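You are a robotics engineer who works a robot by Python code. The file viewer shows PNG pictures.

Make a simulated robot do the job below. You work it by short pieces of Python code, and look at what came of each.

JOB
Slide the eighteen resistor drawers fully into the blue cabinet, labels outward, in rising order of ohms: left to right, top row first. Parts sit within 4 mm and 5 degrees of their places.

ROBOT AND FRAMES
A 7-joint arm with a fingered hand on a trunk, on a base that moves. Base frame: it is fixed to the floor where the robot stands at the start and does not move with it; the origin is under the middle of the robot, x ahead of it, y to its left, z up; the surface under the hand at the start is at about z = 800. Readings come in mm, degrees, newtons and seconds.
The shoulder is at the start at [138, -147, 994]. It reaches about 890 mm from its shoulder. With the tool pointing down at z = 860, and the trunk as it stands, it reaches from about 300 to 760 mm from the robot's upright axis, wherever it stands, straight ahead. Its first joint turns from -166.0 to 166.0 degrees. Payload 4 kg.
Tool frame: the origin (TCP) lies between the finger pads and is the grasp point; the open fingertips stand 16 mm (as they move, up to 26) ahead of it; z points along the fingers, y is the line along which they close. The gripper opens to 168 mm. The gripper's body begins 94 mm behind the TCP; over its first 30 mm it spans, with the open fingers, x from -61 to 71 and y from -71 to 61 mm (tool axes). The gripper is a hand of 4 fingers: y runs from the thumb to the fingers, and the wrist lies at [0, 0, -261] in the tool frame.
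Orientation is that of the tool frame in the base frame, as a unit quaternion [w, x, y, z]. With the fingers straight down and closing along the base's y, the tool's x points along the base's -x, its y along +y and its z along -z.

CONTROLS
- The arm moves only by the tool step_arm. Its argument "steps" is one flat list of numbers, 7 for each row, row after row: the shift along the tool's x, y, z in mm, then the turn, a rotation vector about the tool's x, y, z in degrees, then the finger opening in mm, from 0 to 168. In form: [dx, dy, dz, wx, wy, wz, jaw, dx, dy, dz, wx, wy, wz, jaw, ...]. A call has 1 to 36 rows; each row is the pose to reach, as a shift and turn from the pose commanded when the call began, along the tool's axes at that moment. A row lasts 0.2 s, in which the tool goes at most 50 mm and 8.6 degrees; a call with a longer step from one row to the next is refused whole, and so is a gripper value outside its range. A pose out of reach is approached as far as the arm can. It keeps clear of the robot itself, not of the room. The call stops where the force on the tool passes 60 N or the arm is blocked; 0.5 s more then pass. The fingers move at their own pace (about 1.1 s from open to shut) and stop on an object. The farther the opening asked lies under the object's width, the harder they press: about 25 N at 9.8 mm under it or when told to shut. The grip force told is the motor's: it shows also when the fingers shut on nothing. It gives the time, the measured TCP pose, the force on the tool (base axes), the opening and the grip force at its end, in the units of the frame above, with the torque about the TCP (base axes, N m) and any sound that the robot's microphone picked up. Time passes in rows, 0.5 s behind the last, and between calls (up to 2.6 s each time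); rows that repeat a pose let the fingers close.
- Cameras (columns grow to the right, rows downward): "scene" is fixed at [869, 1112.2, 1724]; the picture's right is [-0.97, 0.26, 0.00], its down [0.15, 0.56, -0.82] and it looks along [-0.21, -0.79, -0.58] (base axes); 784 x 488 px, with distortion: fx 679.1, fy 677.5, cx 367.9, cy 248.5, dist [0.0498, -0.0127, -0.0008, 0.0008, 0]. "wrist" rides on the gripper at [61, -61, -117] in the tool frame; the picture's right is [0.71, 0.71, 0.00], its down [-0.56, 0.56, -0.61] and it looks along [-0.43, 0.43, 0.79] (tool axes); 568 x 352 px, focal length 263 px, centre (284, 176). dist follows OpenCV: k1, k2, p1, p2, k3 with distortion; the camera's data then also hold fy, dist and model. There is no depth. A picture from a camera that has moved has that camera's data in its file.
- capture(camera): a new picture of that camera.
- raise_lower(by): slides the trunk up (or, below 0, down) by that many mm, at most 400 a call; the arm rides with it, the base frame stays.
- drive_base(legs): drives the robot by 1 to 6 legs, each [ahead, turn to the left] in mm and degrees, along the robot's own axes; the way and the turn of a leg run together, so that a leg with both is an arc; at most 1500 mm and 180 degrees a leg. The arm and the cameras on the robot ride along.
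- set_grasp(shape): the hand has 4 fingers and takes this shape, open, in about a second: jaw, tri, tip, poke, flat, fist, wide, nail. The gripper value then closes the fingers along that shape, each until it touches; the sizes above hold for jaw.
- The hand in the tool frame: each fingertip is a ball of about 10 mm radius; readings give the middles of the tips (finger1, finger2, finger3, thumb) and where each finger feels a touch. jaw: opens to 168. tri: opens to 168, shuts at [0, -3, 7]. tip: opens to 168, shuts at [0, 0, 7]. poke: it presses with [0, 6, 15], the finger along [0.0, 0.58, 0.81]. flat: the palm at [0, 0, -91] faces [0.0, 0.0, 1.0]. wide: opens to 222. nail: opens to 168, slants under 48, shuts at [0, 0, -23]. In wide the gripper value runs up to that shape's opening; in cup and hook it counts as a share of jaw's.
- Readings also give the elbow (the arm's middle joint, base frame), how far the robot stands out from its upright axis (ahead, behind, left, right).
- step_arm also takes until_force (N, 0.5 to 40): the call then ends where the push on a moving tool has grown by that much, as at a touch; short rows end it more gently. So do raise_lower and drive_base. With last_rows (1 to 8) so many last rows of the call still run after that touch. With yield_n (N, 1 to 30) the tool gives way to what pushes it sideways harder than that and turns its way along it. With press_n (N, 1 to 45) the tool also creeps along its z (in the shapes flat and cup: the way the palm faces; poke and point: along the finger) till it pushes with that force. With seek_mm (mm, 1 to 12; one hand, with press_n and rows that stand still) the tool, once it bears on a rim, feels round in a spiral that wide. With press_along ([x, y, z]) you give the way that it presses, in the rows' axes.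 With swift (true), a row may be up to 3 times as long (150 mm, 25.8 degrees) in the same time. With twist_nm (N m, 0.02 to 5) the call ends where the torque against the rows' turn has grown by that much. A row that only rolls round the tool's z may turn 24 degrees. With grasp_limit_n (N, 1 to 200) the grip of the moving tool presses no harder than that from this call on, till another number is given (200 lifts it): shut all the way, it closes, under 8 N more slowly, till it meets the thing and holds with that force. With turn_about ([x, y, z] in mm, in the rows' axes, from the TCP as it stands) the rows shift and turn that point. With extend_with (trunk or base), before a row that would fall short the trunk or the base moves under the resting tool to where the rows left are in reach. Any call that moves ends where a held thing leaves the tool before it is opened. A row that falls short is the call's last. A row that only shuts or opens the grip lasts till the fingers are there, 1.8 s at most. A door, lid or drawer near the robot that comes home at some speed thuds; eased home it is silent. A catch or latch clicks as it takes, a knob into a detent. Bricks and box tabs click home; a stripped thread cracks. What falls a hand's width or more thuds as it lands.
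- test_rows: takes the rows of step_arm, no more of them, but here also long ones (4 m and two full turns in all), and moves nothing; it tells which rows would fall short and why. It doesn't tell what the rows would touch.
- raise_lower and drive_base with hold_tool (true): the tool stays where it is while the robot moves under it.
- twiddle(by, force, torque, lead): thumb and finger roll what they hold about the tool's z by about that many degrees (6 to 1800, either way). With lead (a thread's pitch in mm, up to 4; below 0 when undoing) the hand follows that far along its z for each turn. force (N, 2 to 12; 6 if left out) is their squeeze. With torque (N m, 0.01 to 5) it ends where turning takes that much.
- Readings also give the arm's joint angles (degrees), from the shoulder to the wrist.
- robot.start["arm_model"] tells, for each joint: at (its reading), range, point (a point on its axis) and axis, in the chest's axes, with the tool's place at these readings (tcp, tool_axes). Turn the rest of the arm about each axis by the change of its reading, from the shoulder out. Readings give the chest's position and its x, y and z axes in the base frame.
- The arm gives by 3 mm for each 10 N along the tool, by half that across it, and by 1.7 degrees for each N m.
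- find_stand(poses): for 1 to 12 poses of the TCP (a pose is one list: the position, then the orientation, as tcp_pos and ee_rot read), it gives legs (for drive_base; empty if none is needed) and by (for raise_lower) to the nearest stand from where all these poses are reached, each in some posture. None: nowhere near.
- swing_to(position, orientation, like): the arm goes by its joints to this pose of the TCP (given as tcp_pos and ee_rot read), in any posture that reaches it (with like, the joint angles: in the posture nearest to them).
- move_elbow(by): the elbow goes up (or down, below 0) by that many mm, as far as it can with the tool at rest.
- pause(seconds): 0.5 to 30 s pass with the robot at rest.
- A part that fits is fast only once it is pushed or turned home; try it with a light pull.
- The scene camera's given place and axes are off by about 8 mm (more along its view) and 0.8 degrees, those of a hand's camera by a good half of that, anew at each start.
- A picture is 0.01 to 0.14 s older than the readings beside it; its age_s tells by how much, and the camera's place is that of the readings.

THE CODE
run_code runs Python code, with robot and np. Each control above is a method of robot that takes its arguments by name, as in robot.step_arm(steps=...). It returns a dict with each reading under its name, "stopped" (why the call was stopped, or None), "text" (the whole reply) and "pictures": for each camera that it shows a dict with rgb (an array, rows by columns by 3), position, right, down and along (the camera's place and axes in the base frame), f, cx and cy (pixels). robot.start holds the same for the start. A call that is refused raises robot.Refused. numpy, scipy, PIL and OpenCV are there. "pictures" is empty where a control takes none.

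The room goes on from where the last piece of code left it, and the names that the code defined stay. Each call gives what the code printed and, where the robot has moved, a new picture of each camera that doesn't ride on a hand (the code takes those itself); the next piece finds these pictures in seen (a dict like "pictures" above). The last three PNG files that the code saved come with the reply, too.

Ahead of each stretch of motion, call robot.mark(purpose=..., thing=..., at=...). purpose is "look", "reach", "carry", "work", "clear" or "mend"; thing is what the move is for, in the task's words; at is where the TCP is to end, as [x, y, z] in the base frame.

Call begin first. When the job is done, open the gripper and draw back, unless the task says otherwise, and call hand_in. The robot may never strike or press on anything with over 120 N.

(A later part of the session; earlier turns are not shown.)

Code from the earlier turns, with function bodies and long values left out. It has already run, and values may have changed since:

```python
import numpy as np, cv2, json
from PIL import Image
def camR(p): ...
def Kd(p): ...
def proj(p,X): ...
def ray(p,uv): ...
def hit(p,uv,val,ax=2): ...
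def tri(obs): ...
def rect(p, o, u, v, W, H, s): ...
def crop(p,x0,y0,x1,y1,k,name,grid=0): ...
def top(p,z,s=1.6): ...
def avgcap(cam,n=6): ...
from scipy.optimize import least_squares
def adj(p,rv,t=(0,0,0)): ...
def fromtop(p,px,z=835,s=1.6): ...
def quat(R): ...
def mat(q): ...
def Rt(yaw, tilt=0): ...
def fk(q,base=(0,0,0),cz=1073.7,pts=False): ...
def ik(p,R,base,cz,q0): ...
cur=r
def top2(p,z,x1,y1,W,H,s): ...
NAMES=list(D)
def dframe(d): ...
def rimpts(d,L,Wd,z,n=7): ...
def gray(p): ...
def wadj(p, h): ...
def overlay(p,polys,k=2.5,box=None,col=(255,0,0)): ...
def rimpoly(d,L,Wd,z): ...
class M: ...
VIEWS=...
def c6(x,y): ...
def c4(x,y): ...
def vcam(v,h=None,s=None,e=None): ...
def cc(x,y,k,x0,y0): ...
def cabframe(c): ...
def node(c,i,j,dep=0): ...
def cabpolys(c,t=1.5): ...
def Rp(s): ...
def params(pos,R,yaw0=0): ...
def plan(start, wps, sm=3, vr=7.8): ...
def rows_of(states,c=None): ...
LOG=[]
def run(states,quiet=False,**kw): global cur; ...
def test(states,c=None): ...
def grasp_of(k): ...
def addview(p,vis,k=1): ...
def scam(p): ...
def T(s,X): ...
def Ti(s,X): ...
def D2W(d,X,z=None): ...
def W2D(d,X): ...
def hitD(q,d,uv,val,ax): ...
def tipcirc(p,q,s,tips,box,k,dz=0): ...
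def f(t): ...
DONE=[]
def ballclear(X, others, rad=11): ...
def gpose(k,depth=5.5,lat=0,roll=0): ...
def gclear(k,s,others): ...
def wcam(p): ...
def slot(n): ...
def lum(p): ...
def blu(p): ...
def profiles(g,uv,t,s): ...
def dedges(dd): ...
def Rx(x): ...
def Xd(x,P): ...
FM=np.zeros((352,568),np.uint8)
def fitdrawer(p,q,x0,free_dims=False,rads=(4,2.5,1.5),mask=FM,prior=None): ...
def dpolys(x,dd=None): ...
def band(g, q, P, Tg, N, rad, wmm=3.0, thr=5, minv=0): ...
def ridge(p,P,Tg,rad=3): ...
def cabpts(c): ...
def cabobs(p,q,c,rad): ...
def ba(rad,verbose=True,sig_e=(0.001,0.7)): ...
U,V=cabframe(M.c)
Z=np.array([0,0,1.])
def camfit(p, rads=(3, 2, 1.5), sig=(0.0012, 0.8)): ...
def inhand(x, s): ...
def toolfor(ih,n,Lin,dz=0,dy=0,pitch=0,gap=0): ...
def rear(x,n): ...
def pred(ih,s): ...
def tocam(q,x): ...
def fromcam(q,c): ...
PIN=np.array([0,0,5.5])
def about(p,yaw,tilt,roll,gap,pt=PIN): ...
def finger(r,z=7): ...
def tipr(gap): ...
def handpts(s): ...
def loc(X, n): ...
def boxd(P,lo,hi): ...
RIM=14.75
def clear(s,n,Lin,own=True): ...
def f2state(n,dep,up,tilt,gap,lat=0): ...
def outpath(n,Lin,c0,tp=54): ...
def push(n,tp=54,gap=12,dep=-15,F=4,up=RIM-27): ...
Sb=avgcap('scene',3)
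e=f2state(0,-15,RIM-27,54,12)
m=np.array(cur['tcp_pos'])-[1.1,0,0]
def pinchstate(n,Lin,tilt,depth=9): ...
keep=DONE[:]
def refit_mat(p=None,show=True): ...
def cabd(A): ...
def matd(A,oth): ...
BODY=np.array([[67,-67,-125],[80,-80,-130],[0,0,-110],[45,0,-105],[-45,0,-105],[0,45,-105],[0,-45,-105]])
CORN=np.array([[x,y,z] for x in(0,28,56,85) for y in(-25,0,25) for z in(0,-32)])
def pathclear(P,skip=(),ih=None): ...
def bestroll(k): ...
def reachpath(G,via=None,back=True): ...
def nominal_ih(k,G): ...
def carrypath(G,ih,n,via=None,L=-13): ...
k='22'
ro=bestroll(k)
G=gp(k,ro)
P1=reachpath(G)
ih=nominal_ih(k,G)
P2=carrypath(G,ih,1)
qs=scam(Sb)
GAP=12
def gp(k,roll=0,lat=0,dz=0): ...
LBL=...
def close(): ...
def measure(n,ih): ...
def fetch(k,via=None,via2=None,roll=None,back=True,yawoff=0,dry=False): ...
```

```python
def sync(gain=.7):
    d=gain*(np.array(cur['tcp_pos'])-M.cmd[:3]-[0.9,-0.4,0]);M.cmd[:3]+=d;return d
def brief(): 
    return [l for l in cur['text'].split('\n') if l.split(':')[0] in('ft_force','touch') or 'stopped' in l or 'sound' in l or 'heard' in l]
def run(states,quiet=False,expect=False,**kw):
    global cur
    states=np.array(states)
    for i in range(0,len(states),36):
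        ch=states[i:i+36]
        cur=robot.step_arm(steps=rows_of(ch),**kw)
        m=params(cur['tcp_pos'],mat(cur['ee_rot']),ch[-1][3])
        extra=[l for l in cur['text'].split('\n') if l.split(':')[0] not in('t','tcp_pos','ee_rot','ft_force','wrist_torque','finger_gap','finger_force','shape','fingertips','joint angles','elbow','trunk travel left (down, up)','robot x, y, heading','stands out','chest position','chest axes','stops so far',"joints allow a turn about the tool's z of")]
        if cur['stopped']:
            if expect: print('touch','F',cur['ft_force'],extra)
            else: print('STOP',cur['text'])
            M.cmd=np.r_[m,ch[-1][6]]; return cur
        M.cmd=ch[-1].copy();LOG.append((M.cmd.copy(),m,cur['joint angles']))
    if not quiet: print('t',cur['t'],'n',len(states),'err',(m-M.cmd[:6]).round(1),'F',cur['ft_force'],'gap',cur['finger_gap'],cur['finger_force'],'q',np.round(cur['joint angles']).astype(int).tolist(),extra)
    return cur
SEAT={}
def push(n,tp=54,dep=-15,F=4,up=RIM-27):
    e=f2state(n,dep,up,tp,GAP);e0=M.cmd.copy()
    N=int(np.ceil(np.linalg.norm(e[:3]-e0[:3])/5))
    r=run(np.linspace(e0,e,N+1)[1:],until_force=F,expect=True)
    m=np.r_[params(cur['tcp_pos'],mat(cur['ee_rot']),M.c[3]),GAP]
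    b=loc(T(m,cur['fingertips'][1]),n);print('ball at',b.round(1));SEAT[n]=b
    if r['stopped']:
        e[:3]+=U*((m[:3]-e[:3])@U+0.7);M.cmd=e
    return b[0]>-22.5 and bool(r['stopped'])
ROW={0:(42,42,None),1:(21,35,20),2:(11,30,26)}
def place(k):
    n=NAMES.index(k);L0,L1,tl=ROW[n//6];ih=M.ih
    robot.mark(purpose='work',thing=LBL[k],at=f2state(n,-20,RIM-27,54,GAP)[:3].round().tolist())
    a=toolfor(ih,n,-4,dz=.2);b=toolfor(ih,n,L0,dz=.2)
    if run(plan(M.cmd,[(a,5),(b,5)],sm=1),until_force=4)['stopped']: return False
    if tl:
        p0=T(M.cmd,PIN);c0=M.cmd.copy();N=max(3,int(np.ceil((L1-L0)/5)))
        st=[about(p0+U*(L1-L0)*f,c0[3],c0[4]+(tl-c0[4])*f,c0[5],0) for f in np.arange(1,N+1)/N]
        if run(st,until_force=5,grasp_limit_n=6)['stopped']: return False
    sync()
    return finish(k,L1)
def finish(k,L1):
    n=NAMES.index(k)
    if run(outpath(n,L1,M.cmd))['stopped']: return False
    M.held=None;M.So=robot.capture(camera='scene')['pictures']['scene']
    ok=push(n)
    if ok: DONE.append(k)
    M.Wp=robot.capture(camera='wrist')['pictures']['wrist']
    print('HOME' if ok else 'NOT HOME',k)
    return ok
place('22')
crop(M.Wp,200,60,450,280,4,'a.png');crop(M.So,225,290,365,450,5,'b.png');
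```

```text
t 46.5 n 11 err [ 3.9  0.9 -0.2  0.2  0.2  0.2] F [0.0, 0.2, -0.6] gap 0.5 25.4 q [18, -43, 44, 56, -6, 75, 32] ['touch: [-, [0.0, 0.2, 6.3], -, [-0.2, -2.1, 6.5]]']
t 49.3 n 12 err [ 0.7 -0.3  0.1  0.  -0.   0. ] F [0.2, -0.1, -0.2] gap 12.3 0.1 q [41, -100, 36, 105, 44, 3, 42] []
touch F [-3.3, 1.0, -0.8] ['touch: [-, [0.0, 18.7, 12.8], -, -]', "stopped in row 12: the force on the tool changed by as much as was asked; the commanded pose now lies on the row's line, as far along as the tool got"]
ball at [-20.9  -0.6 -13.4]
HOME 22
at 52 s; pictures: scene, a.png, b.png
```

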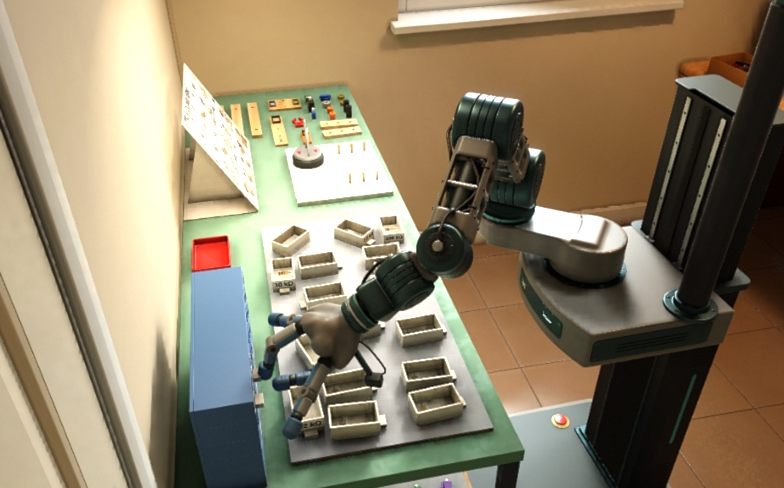

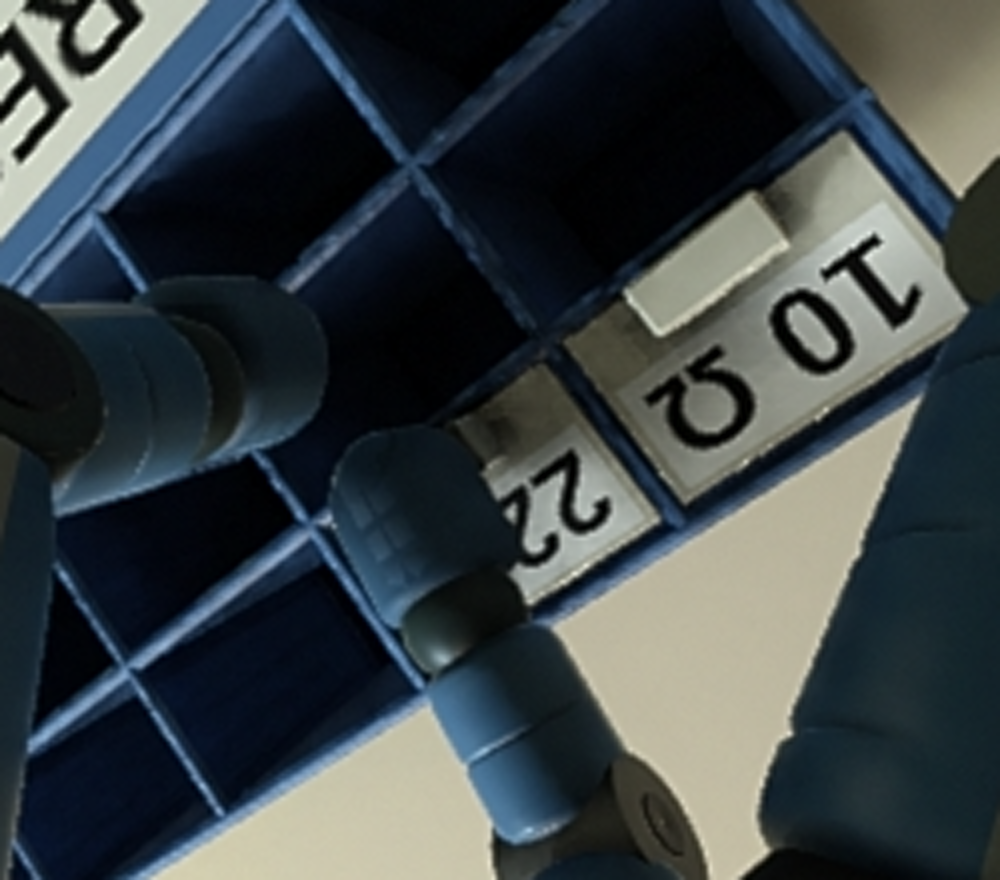

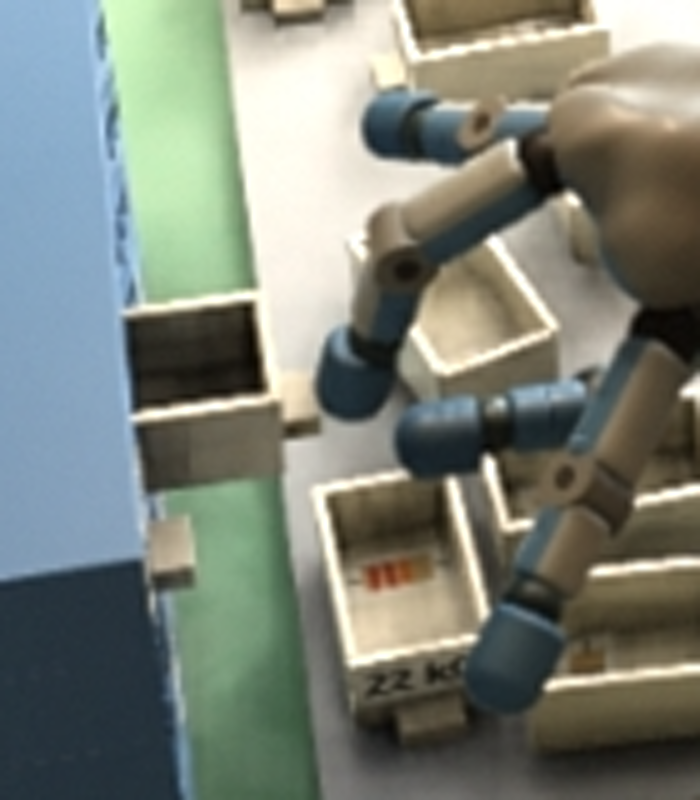

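```python
_measure=measure
def measure(n,ih):
    sync();_measure(n,ih)
M.off=np.array([-0.6,0,2.8,0,3.7,0])
refit_mat()
fetch('47')
```

```text
shifts {'1k': [1.6, 1.4, -0.3], '100k': [-2.2, -4.0, 0.2], '470k': None, '1M': None, '2M2': None}
47 G [649.4 346.9 840.5  -8.1   0.    0.   12. ] rows 14 10 clear [28. 11.] [-2. 34.] [38. 44. 13. 11.] every row is in reach | every row is in reach
t 55.8 n 14 err [ 1.4 -0.8  0.4 -0.   0.1  0.1] F [-0.7, 0.2, 0.6] gap 11.8 0.1 q [35, -76, 42, 92, 0, 47, 47] []
closed 1.6 24.9 [[122.3, 0.1, -11.7], [-0.2, 7.5, 5.7], [-121.4, -0.5, -10.9], [0.2, -7.4, 4.5]] ['mean force: [-0.18, -0.11, 0.15]', 'touch: [-, [0.2, 2.3, 5.7], -, [0.3, -1.3, 4.0]]'] [-0.01, -0.01, 0.02]
t 59.2 n 10 err [ 0.6 -0.7 -0.2  0.1 -0.1  0.2] F [0.3, 0.1, -0.6] gap 2.0 24.9 q [30, -58, 33, 74, 5, 70, 24] ['touch: [-, [0.0, 1.9, 5.4], -, [-0.9, -0.8, 4.9]]']
cam (55, 182, 0.1, [-1.5, 0.7, 0.5]) fit 116 0.13 rear [-13.33   0.23   0.84   0.05  -0.36   0.41] in hand [ 0.3 -2.3 -3.3]
at 59 s; pictures: scene, a.png, b.png
```

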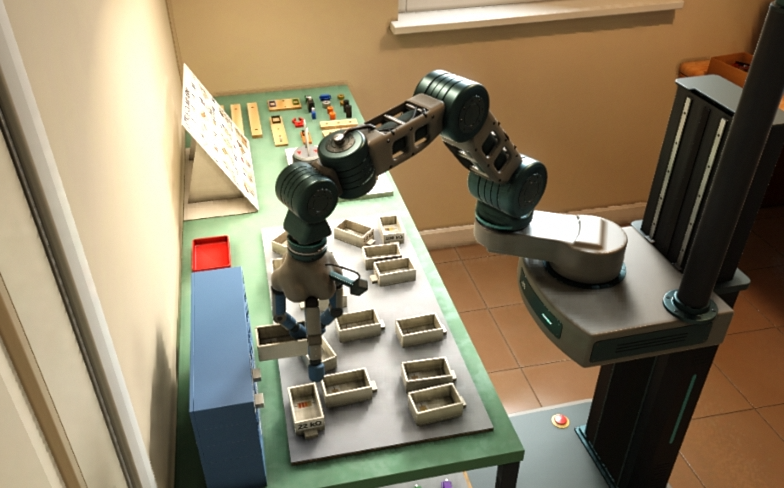

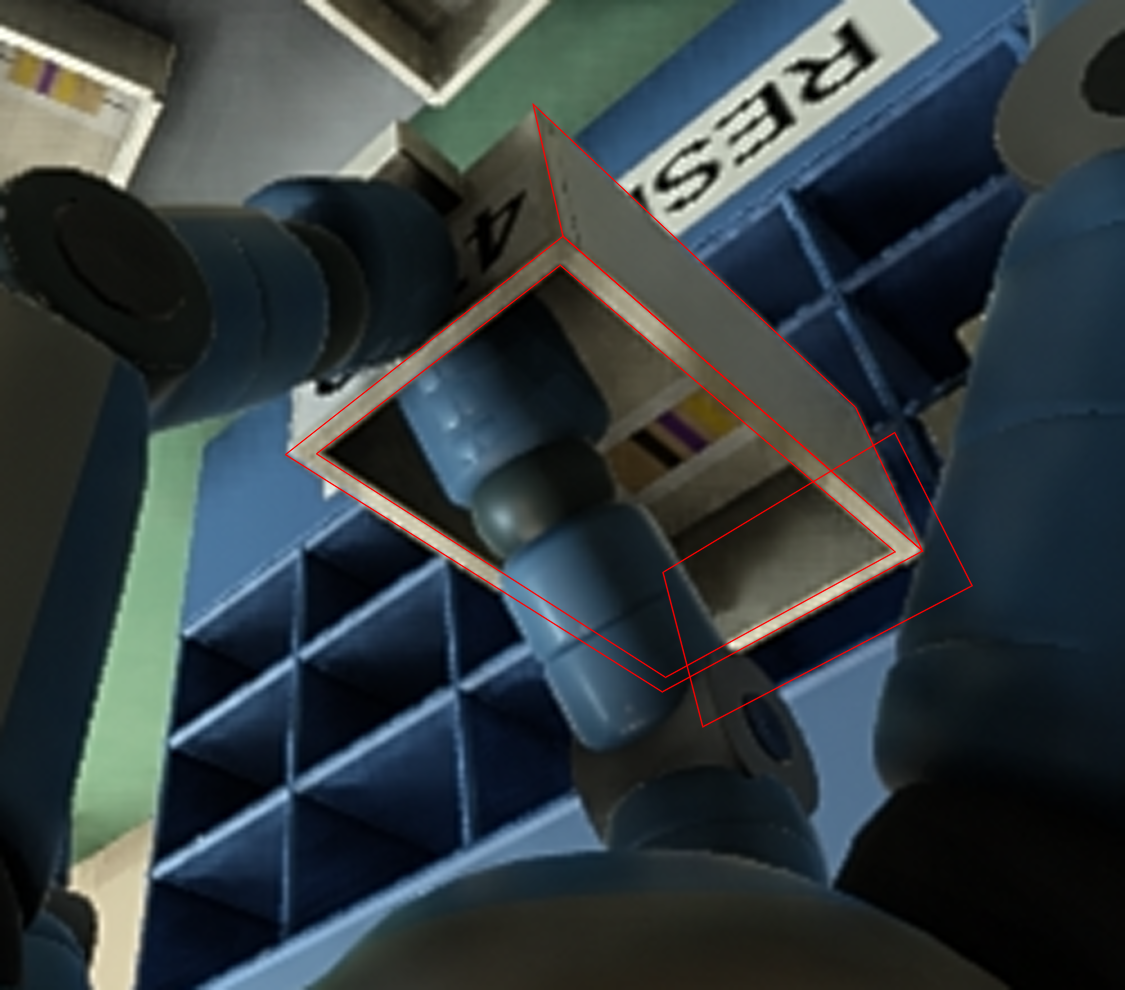

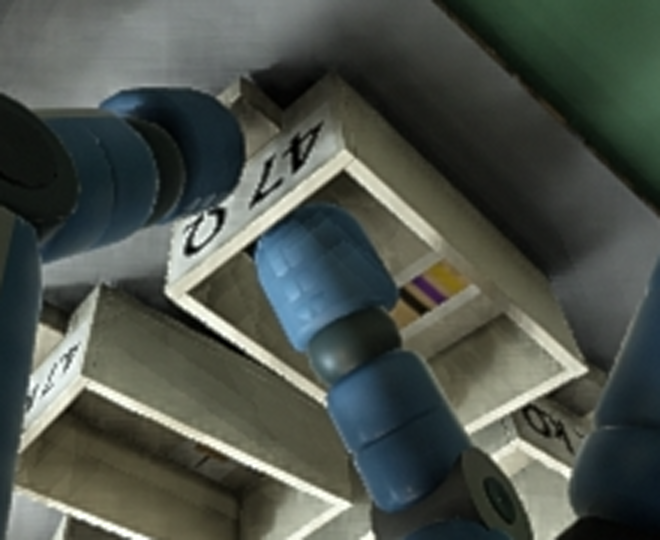

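```python
if place('47'):
    crop(M.Wp,200,60,450,280,3,'c.png')
    refit_mat()
    fetch('100')
```

```text
t 62.0 n 12 err [ 0.   0.3  1.1  0.2 -0.  -0.1] F [-0.2, -0.4, -0.8] gap 2.0 25.1 q [22, -45, 42, 60, 7, 76, 17] ['touch: [-, [-0.7, 2.0, 4.8], -, [0.4, -0.8, 5.2]]']
t 64.8 n 12 err [ 0.4 -0.6 -0.1 -0.  -0.1 -0.2] F [-0.2, -0.3, -0.5] gap 12.6 0.1 q [48, -100, 32, 112, 41, -2, 41] []
touch F [-3.2, 0.4, -0.5] ['touch: [-, [0.1, 18.4, 12.9], -, -]', "stopped in row 12: the force on the tool changed by as much as was asked; the commanded pose now lies on the row's line, as far along as the tool got"]
ball at [-20.8   0.9 -14.7]
HOME 47
shifts {'470': None, '1k': [1.6, 1.4, -0.3], '47k': None, '100k': [-2.2, -6.1, -0.1], '2M2': None}
100 G [494.9 279.2 840.5  -6.    0.    0.   12. ] rows 14 13 clear [44.  2.] [-2. 31.] [38. 40. 13. 19.] every row is in reach | every row is in reach
t 71.2 n 14 err [ 0.2 -1.2 -1.   0.1  0.2 -0.2] F [0.2, -0.1, 0.5] gap 12.2 0.0 q [52, -101, 25, 124, 0, 32, 53] []
closed 1.7 25.0 [[115.1, 0.4, -6.5], [0.5, 7.4, 5.8], [-115.2, 0.1, -4.8], [0.0, -8.6, 5.7]] ['mean force: [-0.09, -0.15, 0.16]', 'touch: [-, [0.4, 0.8, 6.6], -, [0.1, -2.2, 5.2]]'] [0.02, -0.05, 0.0]
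t 75.6 n 13 err [ 0.7 -0.9 -0.3 -0.1 -0.1 -0.2] F [-0.3, -0.1, -0.2] gap 1.7 24.9 q [38, -61, 31, 77, 5, 68, 20] ['touch: [-, [0.7, 0.9, 4.4], -, [-0.3, -1.8, 4.7]]']
cam (46, 151, 0.14, [-1.4, 0.6, -0.0]) fit 113 0.12 rear [-13.86  -0.04  -0.28  -0.45   0.22   0.15] in hand [ 0.9 -2.8 -3.1]
at 76 s; pictures: scene, c.png, a.png, b.png
```

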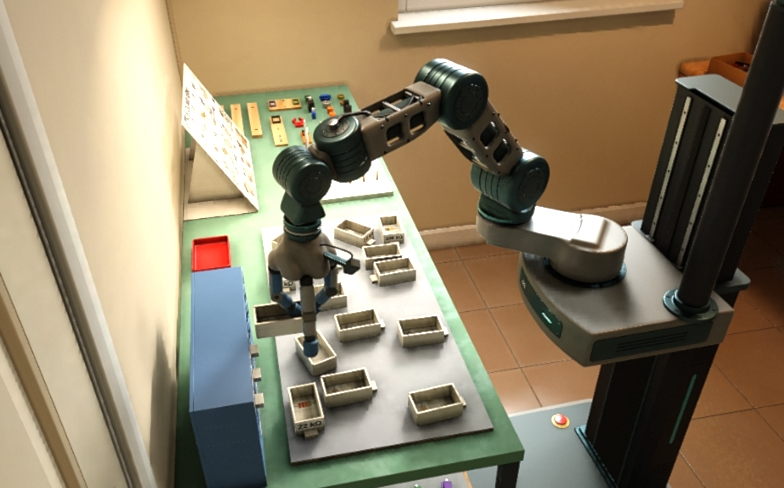

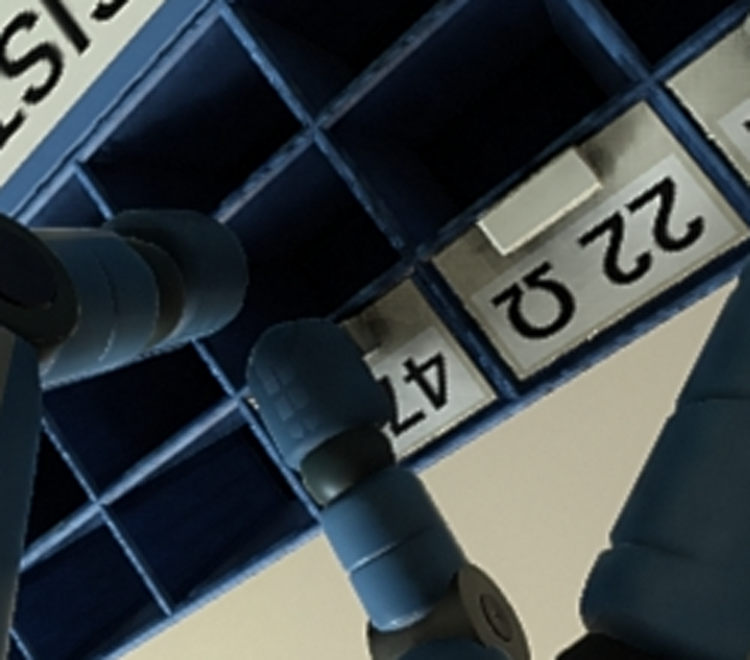

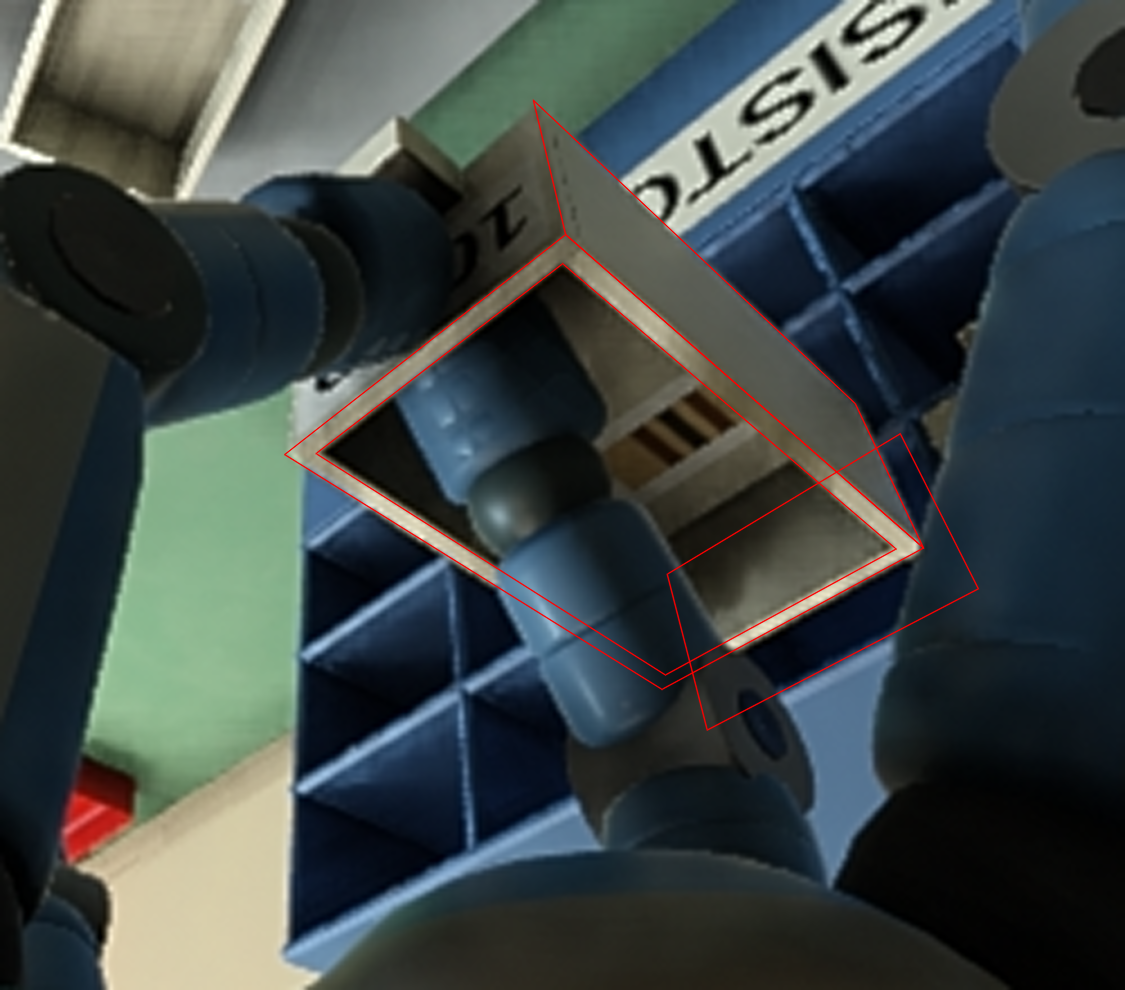

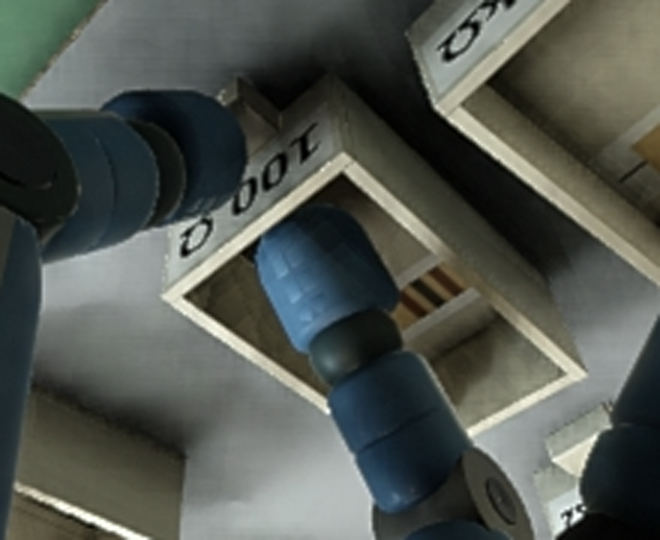

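```python
Sx=avgcap('scene',4);sh=refit_mat(Sx);print({k:(None if v is None else v.tolist()) for k,v in sh.items()})
qs=scam(Sx)
Image.fromarray(overlay(qs,[rimpoly(M.D[k],*M.dim) for k in NAMES if k not in DONE and k!=M.held],5,(255,205,480,440))).save('a.png')
```

```text
shifts {'220': [-1.4, 3.6, -3.9], '1k': None, '4k7': None, '10k': None, '47k': None, '100k': [-2.3, -4.1, -0.2], '470k': [-0.6, 2.2, -0.2]}
{'220': [-1.4, 3.6, -3.9], '470': [0.4, -0.3, 0.7], '1k': None, '2k2': [-0.6, 0.0, 0.8], '4k7': None, '10k': None, '22k': [-0.1, 0.7, -0.1], '47k': None, '100k': [-2.3, -4.1, -0.2], '220k': [0.0, -0.1, -0.2], '470k': [-0.6, 2.2, -0.2], '1M': [-0.1, -0.2, 0.7], '2M2': [0.6, 0.6, -0.3], '4M7': [-0.0, -0.2, 0.2]}
at 76 s; pictures: a.png
```

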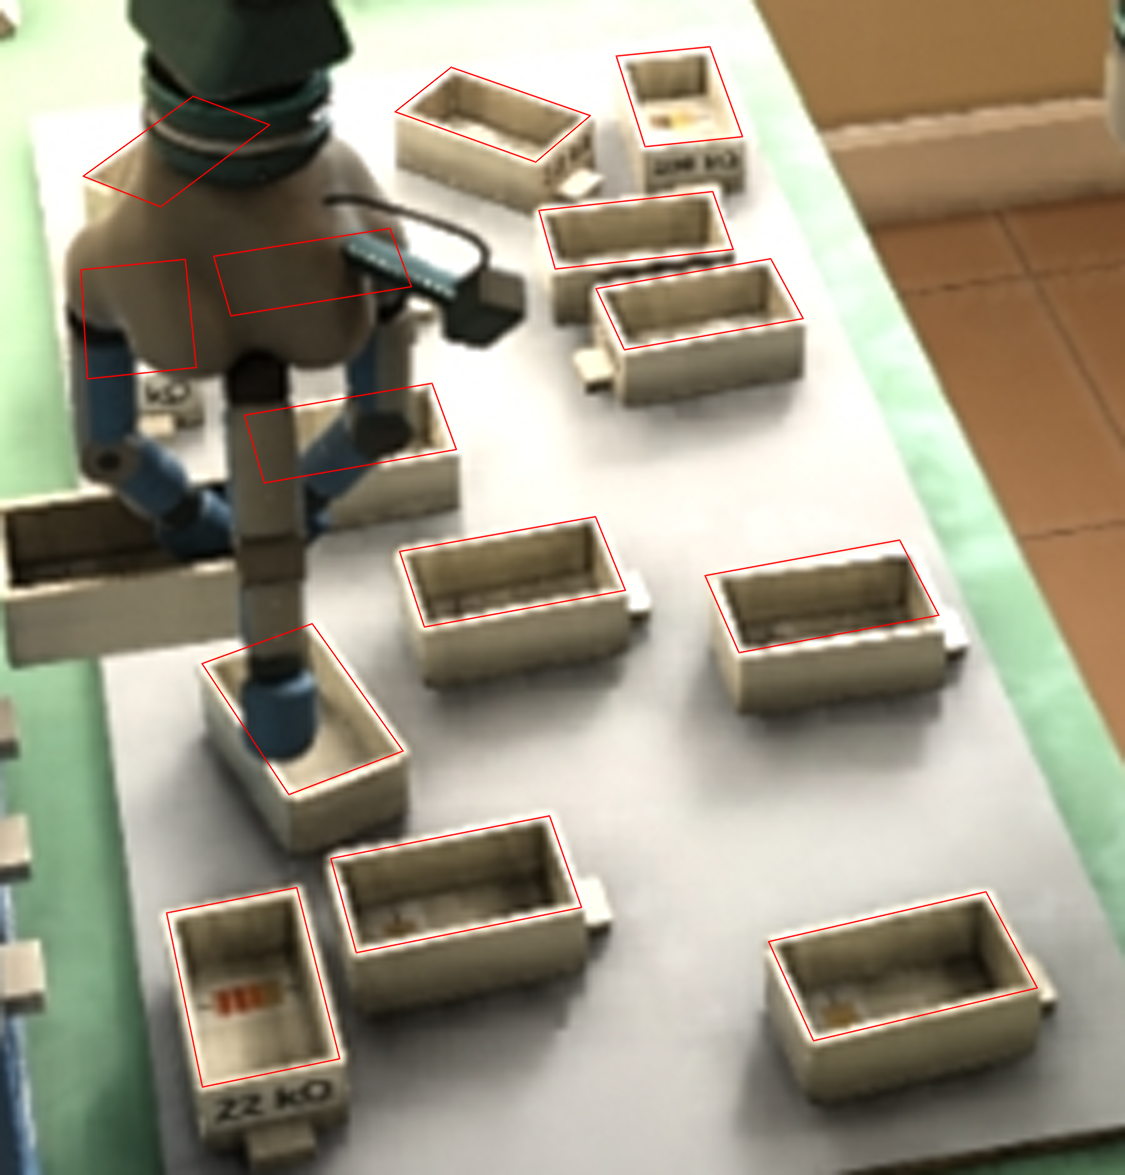

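```python
M.D['220']=M.D['220']+sh['220']
def bestroll(k):
    oth=[j for j in NAMES if j not in DONE and j!=k]
    def sc(ro):
        s=gp(k,ro);return min(min(ballclear(X,oth) for X in T(s,[[124,0,-13],[-124,0,-13],[114,0,-3],[-114,0,-3],[108,0,0],[-108,0,0]])),1)-.3*abs(ro)
    return max(np.arange(-5,5.1,1),key=sc)
def fetch(k,via=None,via2=None,roll=None,back=True,yawoff=0,dry=False):
    n=NAMES.index(k);ro=bestroll(k) if roll is None else roll;G=gp(k,ro);G[3]+=yawoff
    P1=reachpath(G,via,back);ih=nominal_ih(k,G);P2=carrypath(G,ih,n,via2)
    c1=pathclear(P1,[k]);c2=pathclear(P2,[k],ih);t1=test(P1);t2=test(np.vstack([P1[::3],G,P2]))
    print(k,'G',G.round(1),'rows',len(P1),len(P2),'clear',c1[2:].min(0).round(0),c1[:-3].min(0).round(0),c2[2:].min(0).round(0),t1.split('\n')[0],'|',t2.split('\n')[0])
    if dry: print(c1.round(0).T,c2.round(0).T,sep='\n');return
    assert c1[2:,0].min()>6 and c1[:,1].min()>-1.5 and c2[2:].min()>5 and t1.startswith('every row') and t2.startswith('every row')
    robot.mark(purpose='reach',thing=LBL[k],at=G[:3].round().tolist())
    if run(P1)['stopped']: return
    M.Wg=robot.capture(camera='wrist')['pictures']['wrist']
    crop(M.Wg,200,100,420,280,3,'b.png')
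    M.held=k;s=G.copy();s[6]=0
    robot.mark(purpose='carry',thing=LBL[k],at=toolfor(ih,n,35)[:3].round().tolist())
    if run(np.vstack([s,P2]),grasp_limit_n=200)['stopped']: return
    measure(n,ih)
if place('100'):
    crop(M.Wp,200,60,450,280,3,'c.png')
    refit_mat()
    fetch('220')
```

```text
t 78.5 n 12 err [ 0.8  0.3 -1.1 -0.1  0.1 -0.2] F [0.5, -0.3, 0.5] gap 1.6 25.0 q [30, -48, 40, 63, 6, 73, 14] ['touch: [-, [0.0, 1.0, 5.4], -, [0.3, -1.6, 5.5]]']
t 81.4 n 12 err [ 0.3 -0.5 -0.   0.  -0.2 -0.1] F [0.2, 0.4, -0.1] gap 12.4 0.0 q [54, -99, 28, 118, 36, -7, 37] []
touch F [-3.3, 0.5, -1.5] ['touch: [-, [-0.4, 18.1, 11.7], -, -]', "stopped in row 11: the force on the tool changed by as much as was asked; the commanded pose now lies on the row's line, as far along as the tool got"]
ball at [-20.3   0.3 -13.2]
HOME 100
shifts {'470': None, '1k': [1.6, 1.3, -0.4], '2k2': None, '4k7': [0.2, -2.8, -0.5], '10k': [-0.3, 2.8, -0.3], '47k': None, '100k': None, '470k': [-0.7, 2.1, -0.1], '2M2': None}
220 G [466.4 161.5 840.5  -4.9   0.    0.   12. ] rows 15 13 clear [40. 14.] [-3. 43.] [38. 53. 13. 29.] every row is in reach | every row is in reach
t 87.8 n 15 err [-1.3 -0.1  0.9  0.1 -0.2 -0.2] F [1.2, -0.2, -0.2] gap 12.5 0.1 q [66, -100, 16, 138, 0, 26, 36] []
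t 91.7 n 14 err [ 0.6  0.9  0.5  0.2 -0.  -0.1] F [-0.4, 0.6, 0.1] gap 1.2 25.2 q [44, -61, 30, 79, 3, 68, 15] ['touch: [-, [-0.3, 1.0, 5.5], -, [-0.3, -2.3, 5.3]]']
cam (24, 126, 0.1, [-1.8, 1.6, -0.7]) fit 121 0.1 rear [-14.74   0.33  -2.75  -0.27   1.14   0.4 ] in hand [-0.3 -3.3 -1.5]
at 92 s; pictures: scene, c.png, b.png, a.png
```

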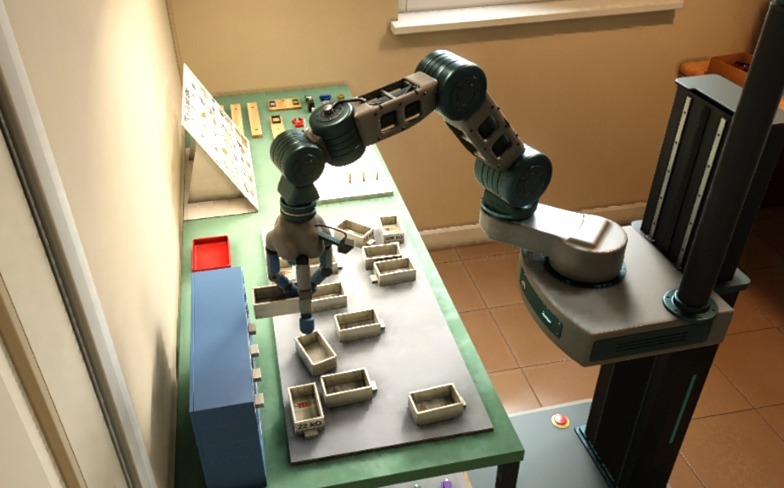

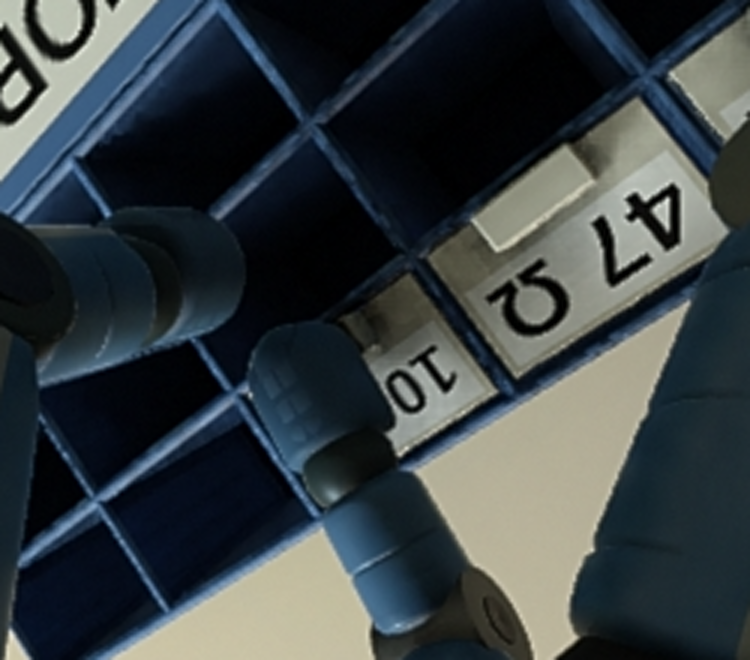

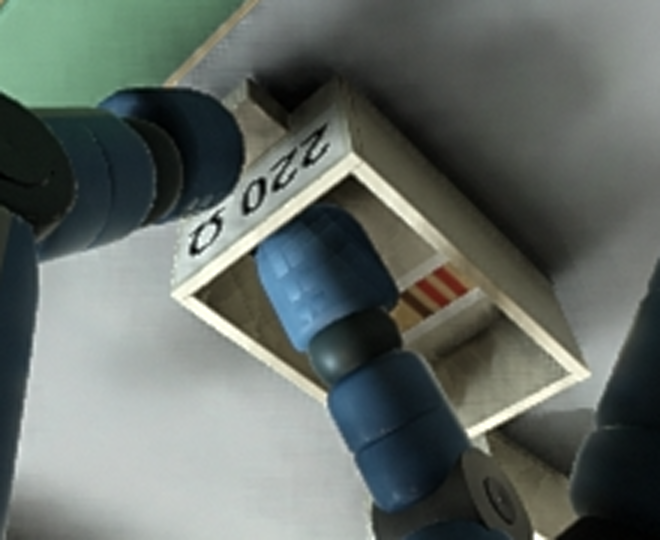

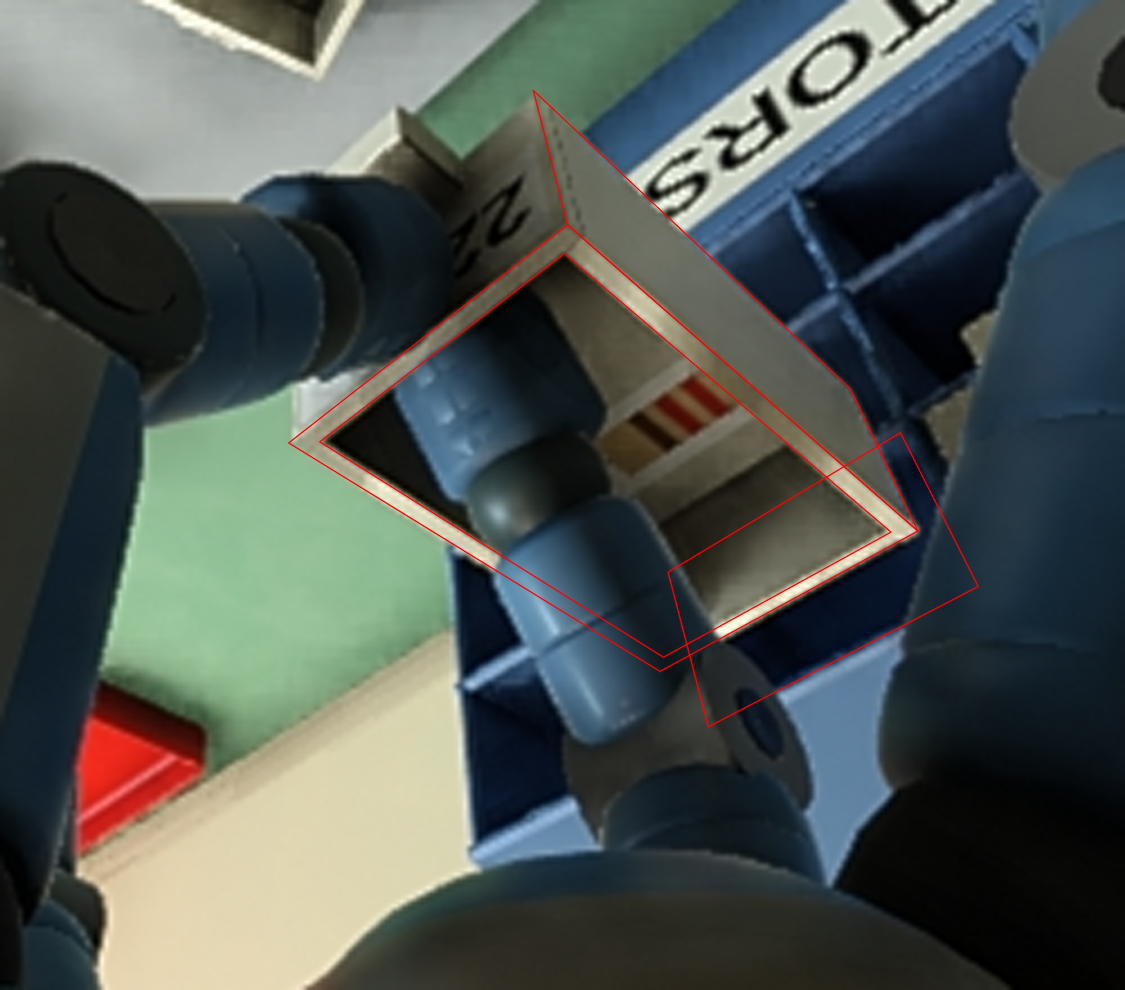

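```python
if place('220'):
    crop(M.Wp,200,60,450,280,3,'c.png')
    fetch('470')
    refit_mat()
```

```text
t 94.5 n 12 err [-0.9 -0.2  0.1 -0.2 -0.3  0.1] F [0.0, 0.2, 0.6] gap 1.3 25.1 q [36, -50, 38, 65, 5, 72, 11] ['touch: [-, [-0.8, 1.5, 4.0], -, [0.9, -2.1, 4.8]]']
t 97.2 n 12 err [-1.1 -2.5  1.   0.1  0.1 -0.3] F [0.5, -0.4, 0.9] gap 12.9 0.1 q [67, -103, 28, 118, 30, -11, 30] []
touch F [-2.9, 0.6, -0.3] ['touch: [-, [1.0, 18.2, 12.8], -, -]', "stopped in row 11: the force on the tool changed by as much as was asked; the commanded pose now lies on the row's line, as far along as the tool got"]
ball at [-21.3  -1.5 -12.1]
HOME 220
470 G [ 467.9 -103.4  840.5   -6.     0.     0.    12. ] rows 17 15 clear [35.  2.] [-2. 28.] [38. 34. 13. 12.] every row is in reach | every row is in reach
t 104.0 n 17 err [ 0.9 -2.1 -0.8  0.1 -0.1  0.1] F [0.5, -0.2, 0.0] gap 12.5 0.1 q [90, -71, 24, 125, 0, 32, -15] []
t 108.4 n 16 err [ 0.3 -1.9  1.   0.2 -0.1 -0.1] F [0.3, -0.3, -0.8] gap 2.3 24.8 q [49, -60, 30, 78, 2, 68, 10] ['touch: [-, [0.2, 2.7, 4.8], -, [0.2, -1.5, 5.0]]']
cam (25, 91, 0.15, [-1.1, 0.9, 0.2]) fit 113 0.14 rear [-12.81  -1.99  -1.69  -0.32   0.48   0.15] in hand [-0.5 -1.6 -1.1]
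shifts {'1k': None, '2k2': None, '4k7': None, '10k': None, '47k': [-2.0, -0.0, -0.1], '100k': [-1.9, -0.7, 0.3], '470k': [-0.6, 1.8, 0.0], '2M2': None}
at 108 s; pictures: scene, c.png, b.png, a.png
```

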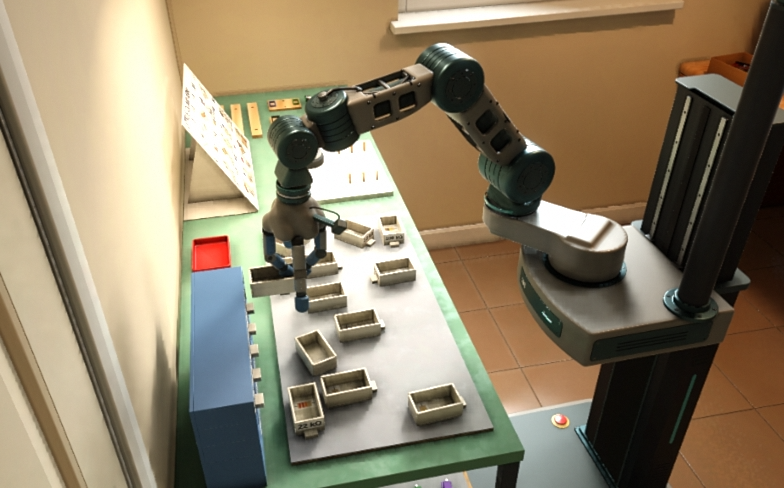

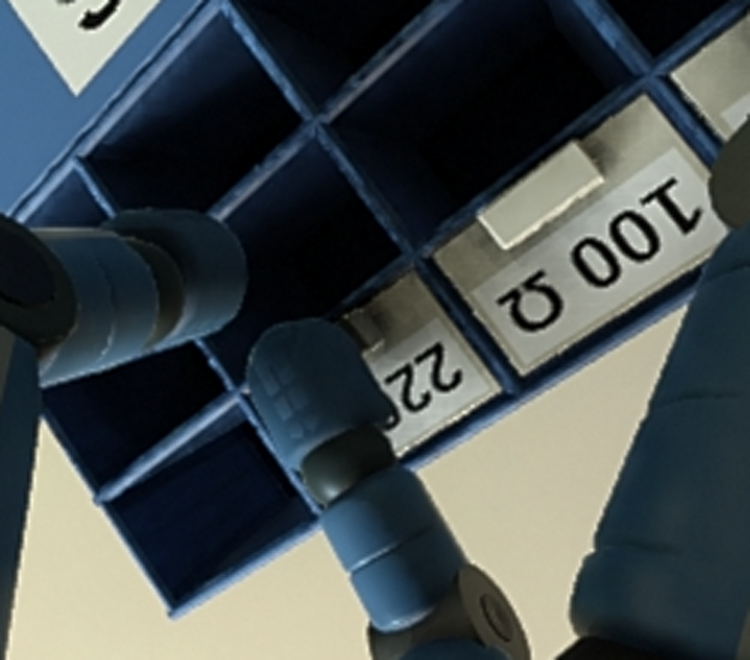

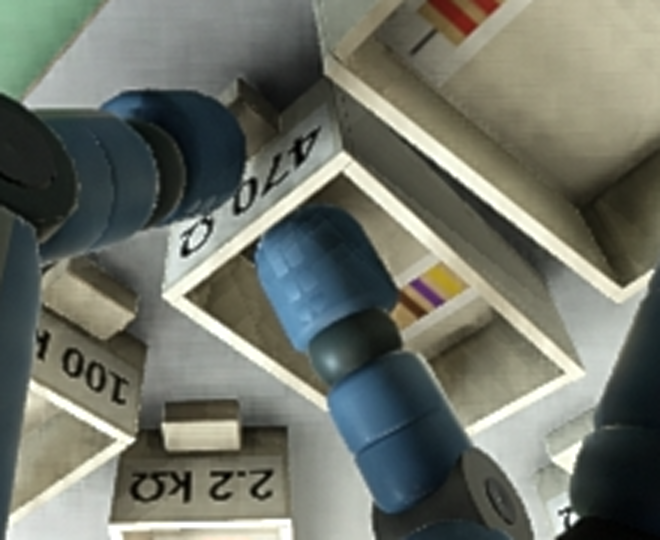

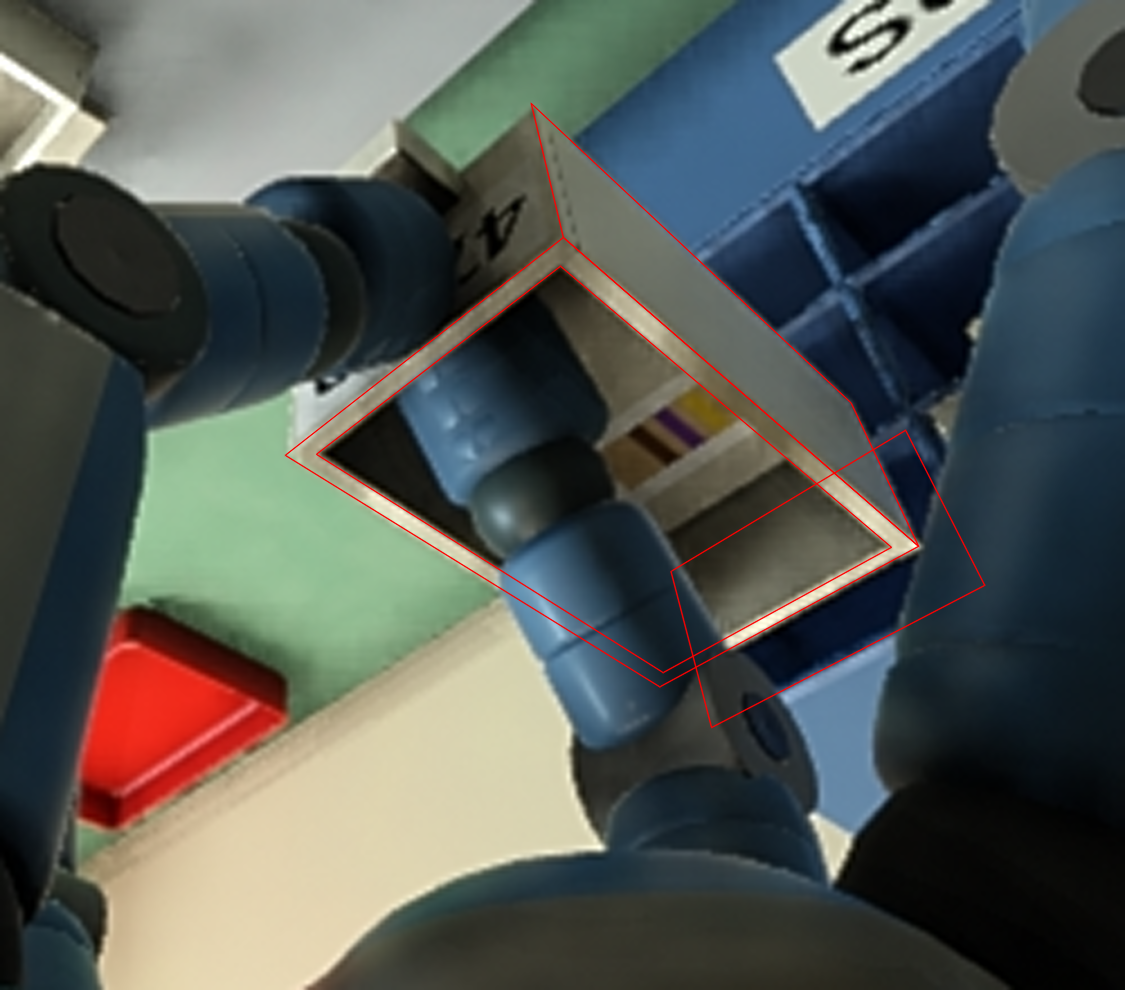

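```python
if place('470'):
    crop(M.Wp,200,60,450,280,3,'c.png')
    refit_mat()
    fetch('1k',dry=True)
```

```text
t 111.1 n 11 err [-0.4  0.1 -0.7 -0.1 -0.2  0. ] F [-0.4, 0.1, -1.8] gap 2.3 24.8 q [41, -50, 38, 65, 3, 72, 7] ['touch: [-, [0.6, 2.4, 4.6], -, [0.4, -1.1, 4.2]]']
t 114.0 n 12 err [ 2.  -0.3 -0.5  0.1 -0.1 -0.1] F [-0.1, 0.4, -0.6] gap 12.1 0.1 q [72, -98, 26, 120, 23, -15, 23] []
touch F [-3.5, 0.7, -2.2] ['touch: [-, [0.5, 17.8, 14.0], -, -]', "stopped in row 11: the force on the tool changed by as much as was asked; the commanded pose now lies on the row's line, as far along as the tool got"]
ball at [-22.   -1.1 -15.4]
HOME 470
shifts {'1k': None, '2k2': None, '4k7': None, '100k': [-2.5, -0.6, 0.2], '470k': [-0.6, 1.8, -0.0], '2M2': None}
1k G [ 667.2 -259.7  840.5   40.8    0.     0.    12. ] rows 16 22 clear [22. 14.] [-2. 44.] [29. 44. 13. 23.] every row is in reach | every row is in reach
[[ -2.  10.  22.  44.  78. 109. 133. 167. 206. 248. 286. 308. 313. 313. 313. 313.]
 [ 86.  89.  94.  87.  79.  71.  61.  54.  49.  58.  57.  53.  44.  29.  18.  14.]]
[[317. 317. 315. 298. 264. 226. 188. 152. 118.  89.  69.  64.  62.  60.  58.  56.  54.  53.  50.  41.  32.  29.]
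 [ 19.  34.  52.  58.  61.  44.  47.  52.  55.  58.  64.  70.  70.  74.  78.  81.  85.  90. 100. 107. 108. 108.]
 [297. 297. 295. 278. 243. 204. 167. 131.  98.  73.  55.  43.  41.  39.  38.  37.  36.  35.  33.  25.  16.  13.]
 [  3.  17.  36.  28.  23.  27.  32.  36.  42.  47.  51.  53.  58.  62.  65.  70.  74.  78.  82.  88.  88.  88.]]
at 117 s; pictures: scene, c.png
```

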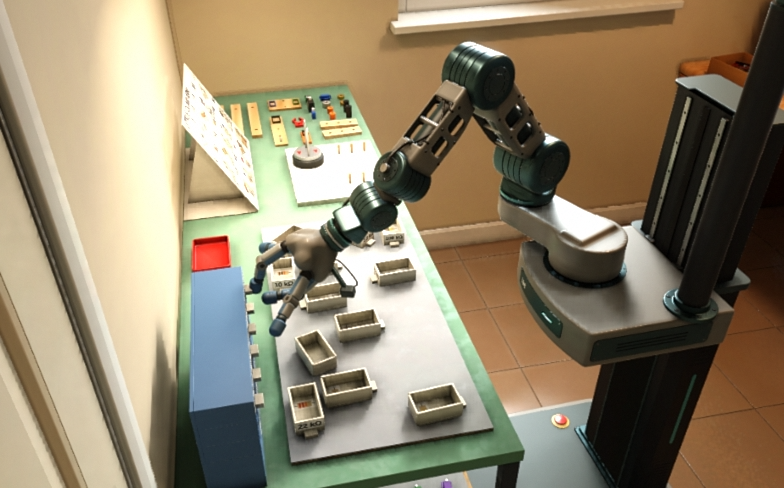

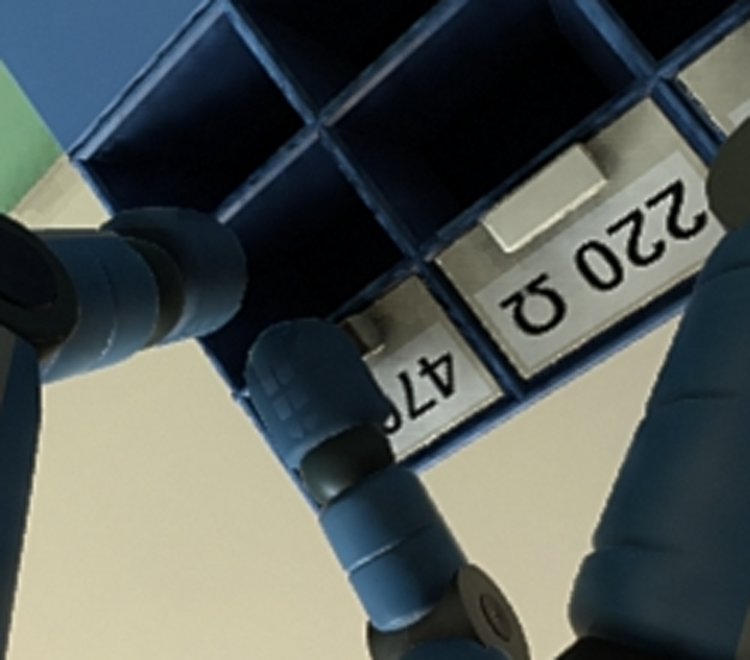

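```python
M.D['1k']=M.D['1k']+[0.8,0.6,0]
print('push pose',clear(f2state(6,-19,RIM-27,54,GAP),6,85,False))
M.off=np.array([-0.6,0,2.0,0,4.0,0])
fetch('1k')
refit_mat()
```

```text
push pose {'cab': 8.5, 'tabs': 3.3, 'mat': 99.0}
1k G [ 668.  -259.1  840.5   40.8    0.     0.    12. ] rows 16 22 clear [22. 14.] [-2. 43.] [29. 45. 13. 22.] every row is in reach | every row is in reach
t 120.5 n 16 err [-0.2 -0.6 -0.2  0.  -0.3  0. ] F [0.7, 0.2, 0.1] gap 11.8 0.1 q [67, -37, 60, 57, 0, 63, -74] []
t 125.8 n 23 err [ 0.5 -0.4 -0.9  0.3  0.2  0.3] F [-0.1, 0.9, -0.3] gap 1.9 24.9 q [22, -60, 45, 62, 7, 70, 32] ['touch: [-, [-0.2, 3.1, 5.3], -, [-0.3, -1.4, 5.3]]']
cam (34, 109, 0.09, [-1.4, 0.3, 0.6]) fit 129 0.11 rear [-14.    -1.28  -0.11   0.18   0.33   0.99] in hand [-1.8 -2.7 -3. ]
shifts {'2k2': None, '4k7': None, '10k': None, '22k': None, '47k': None, '100k': None, '470k': None, '2M2': None}
at 126 s; pictures: scene, b.png, a.png
```

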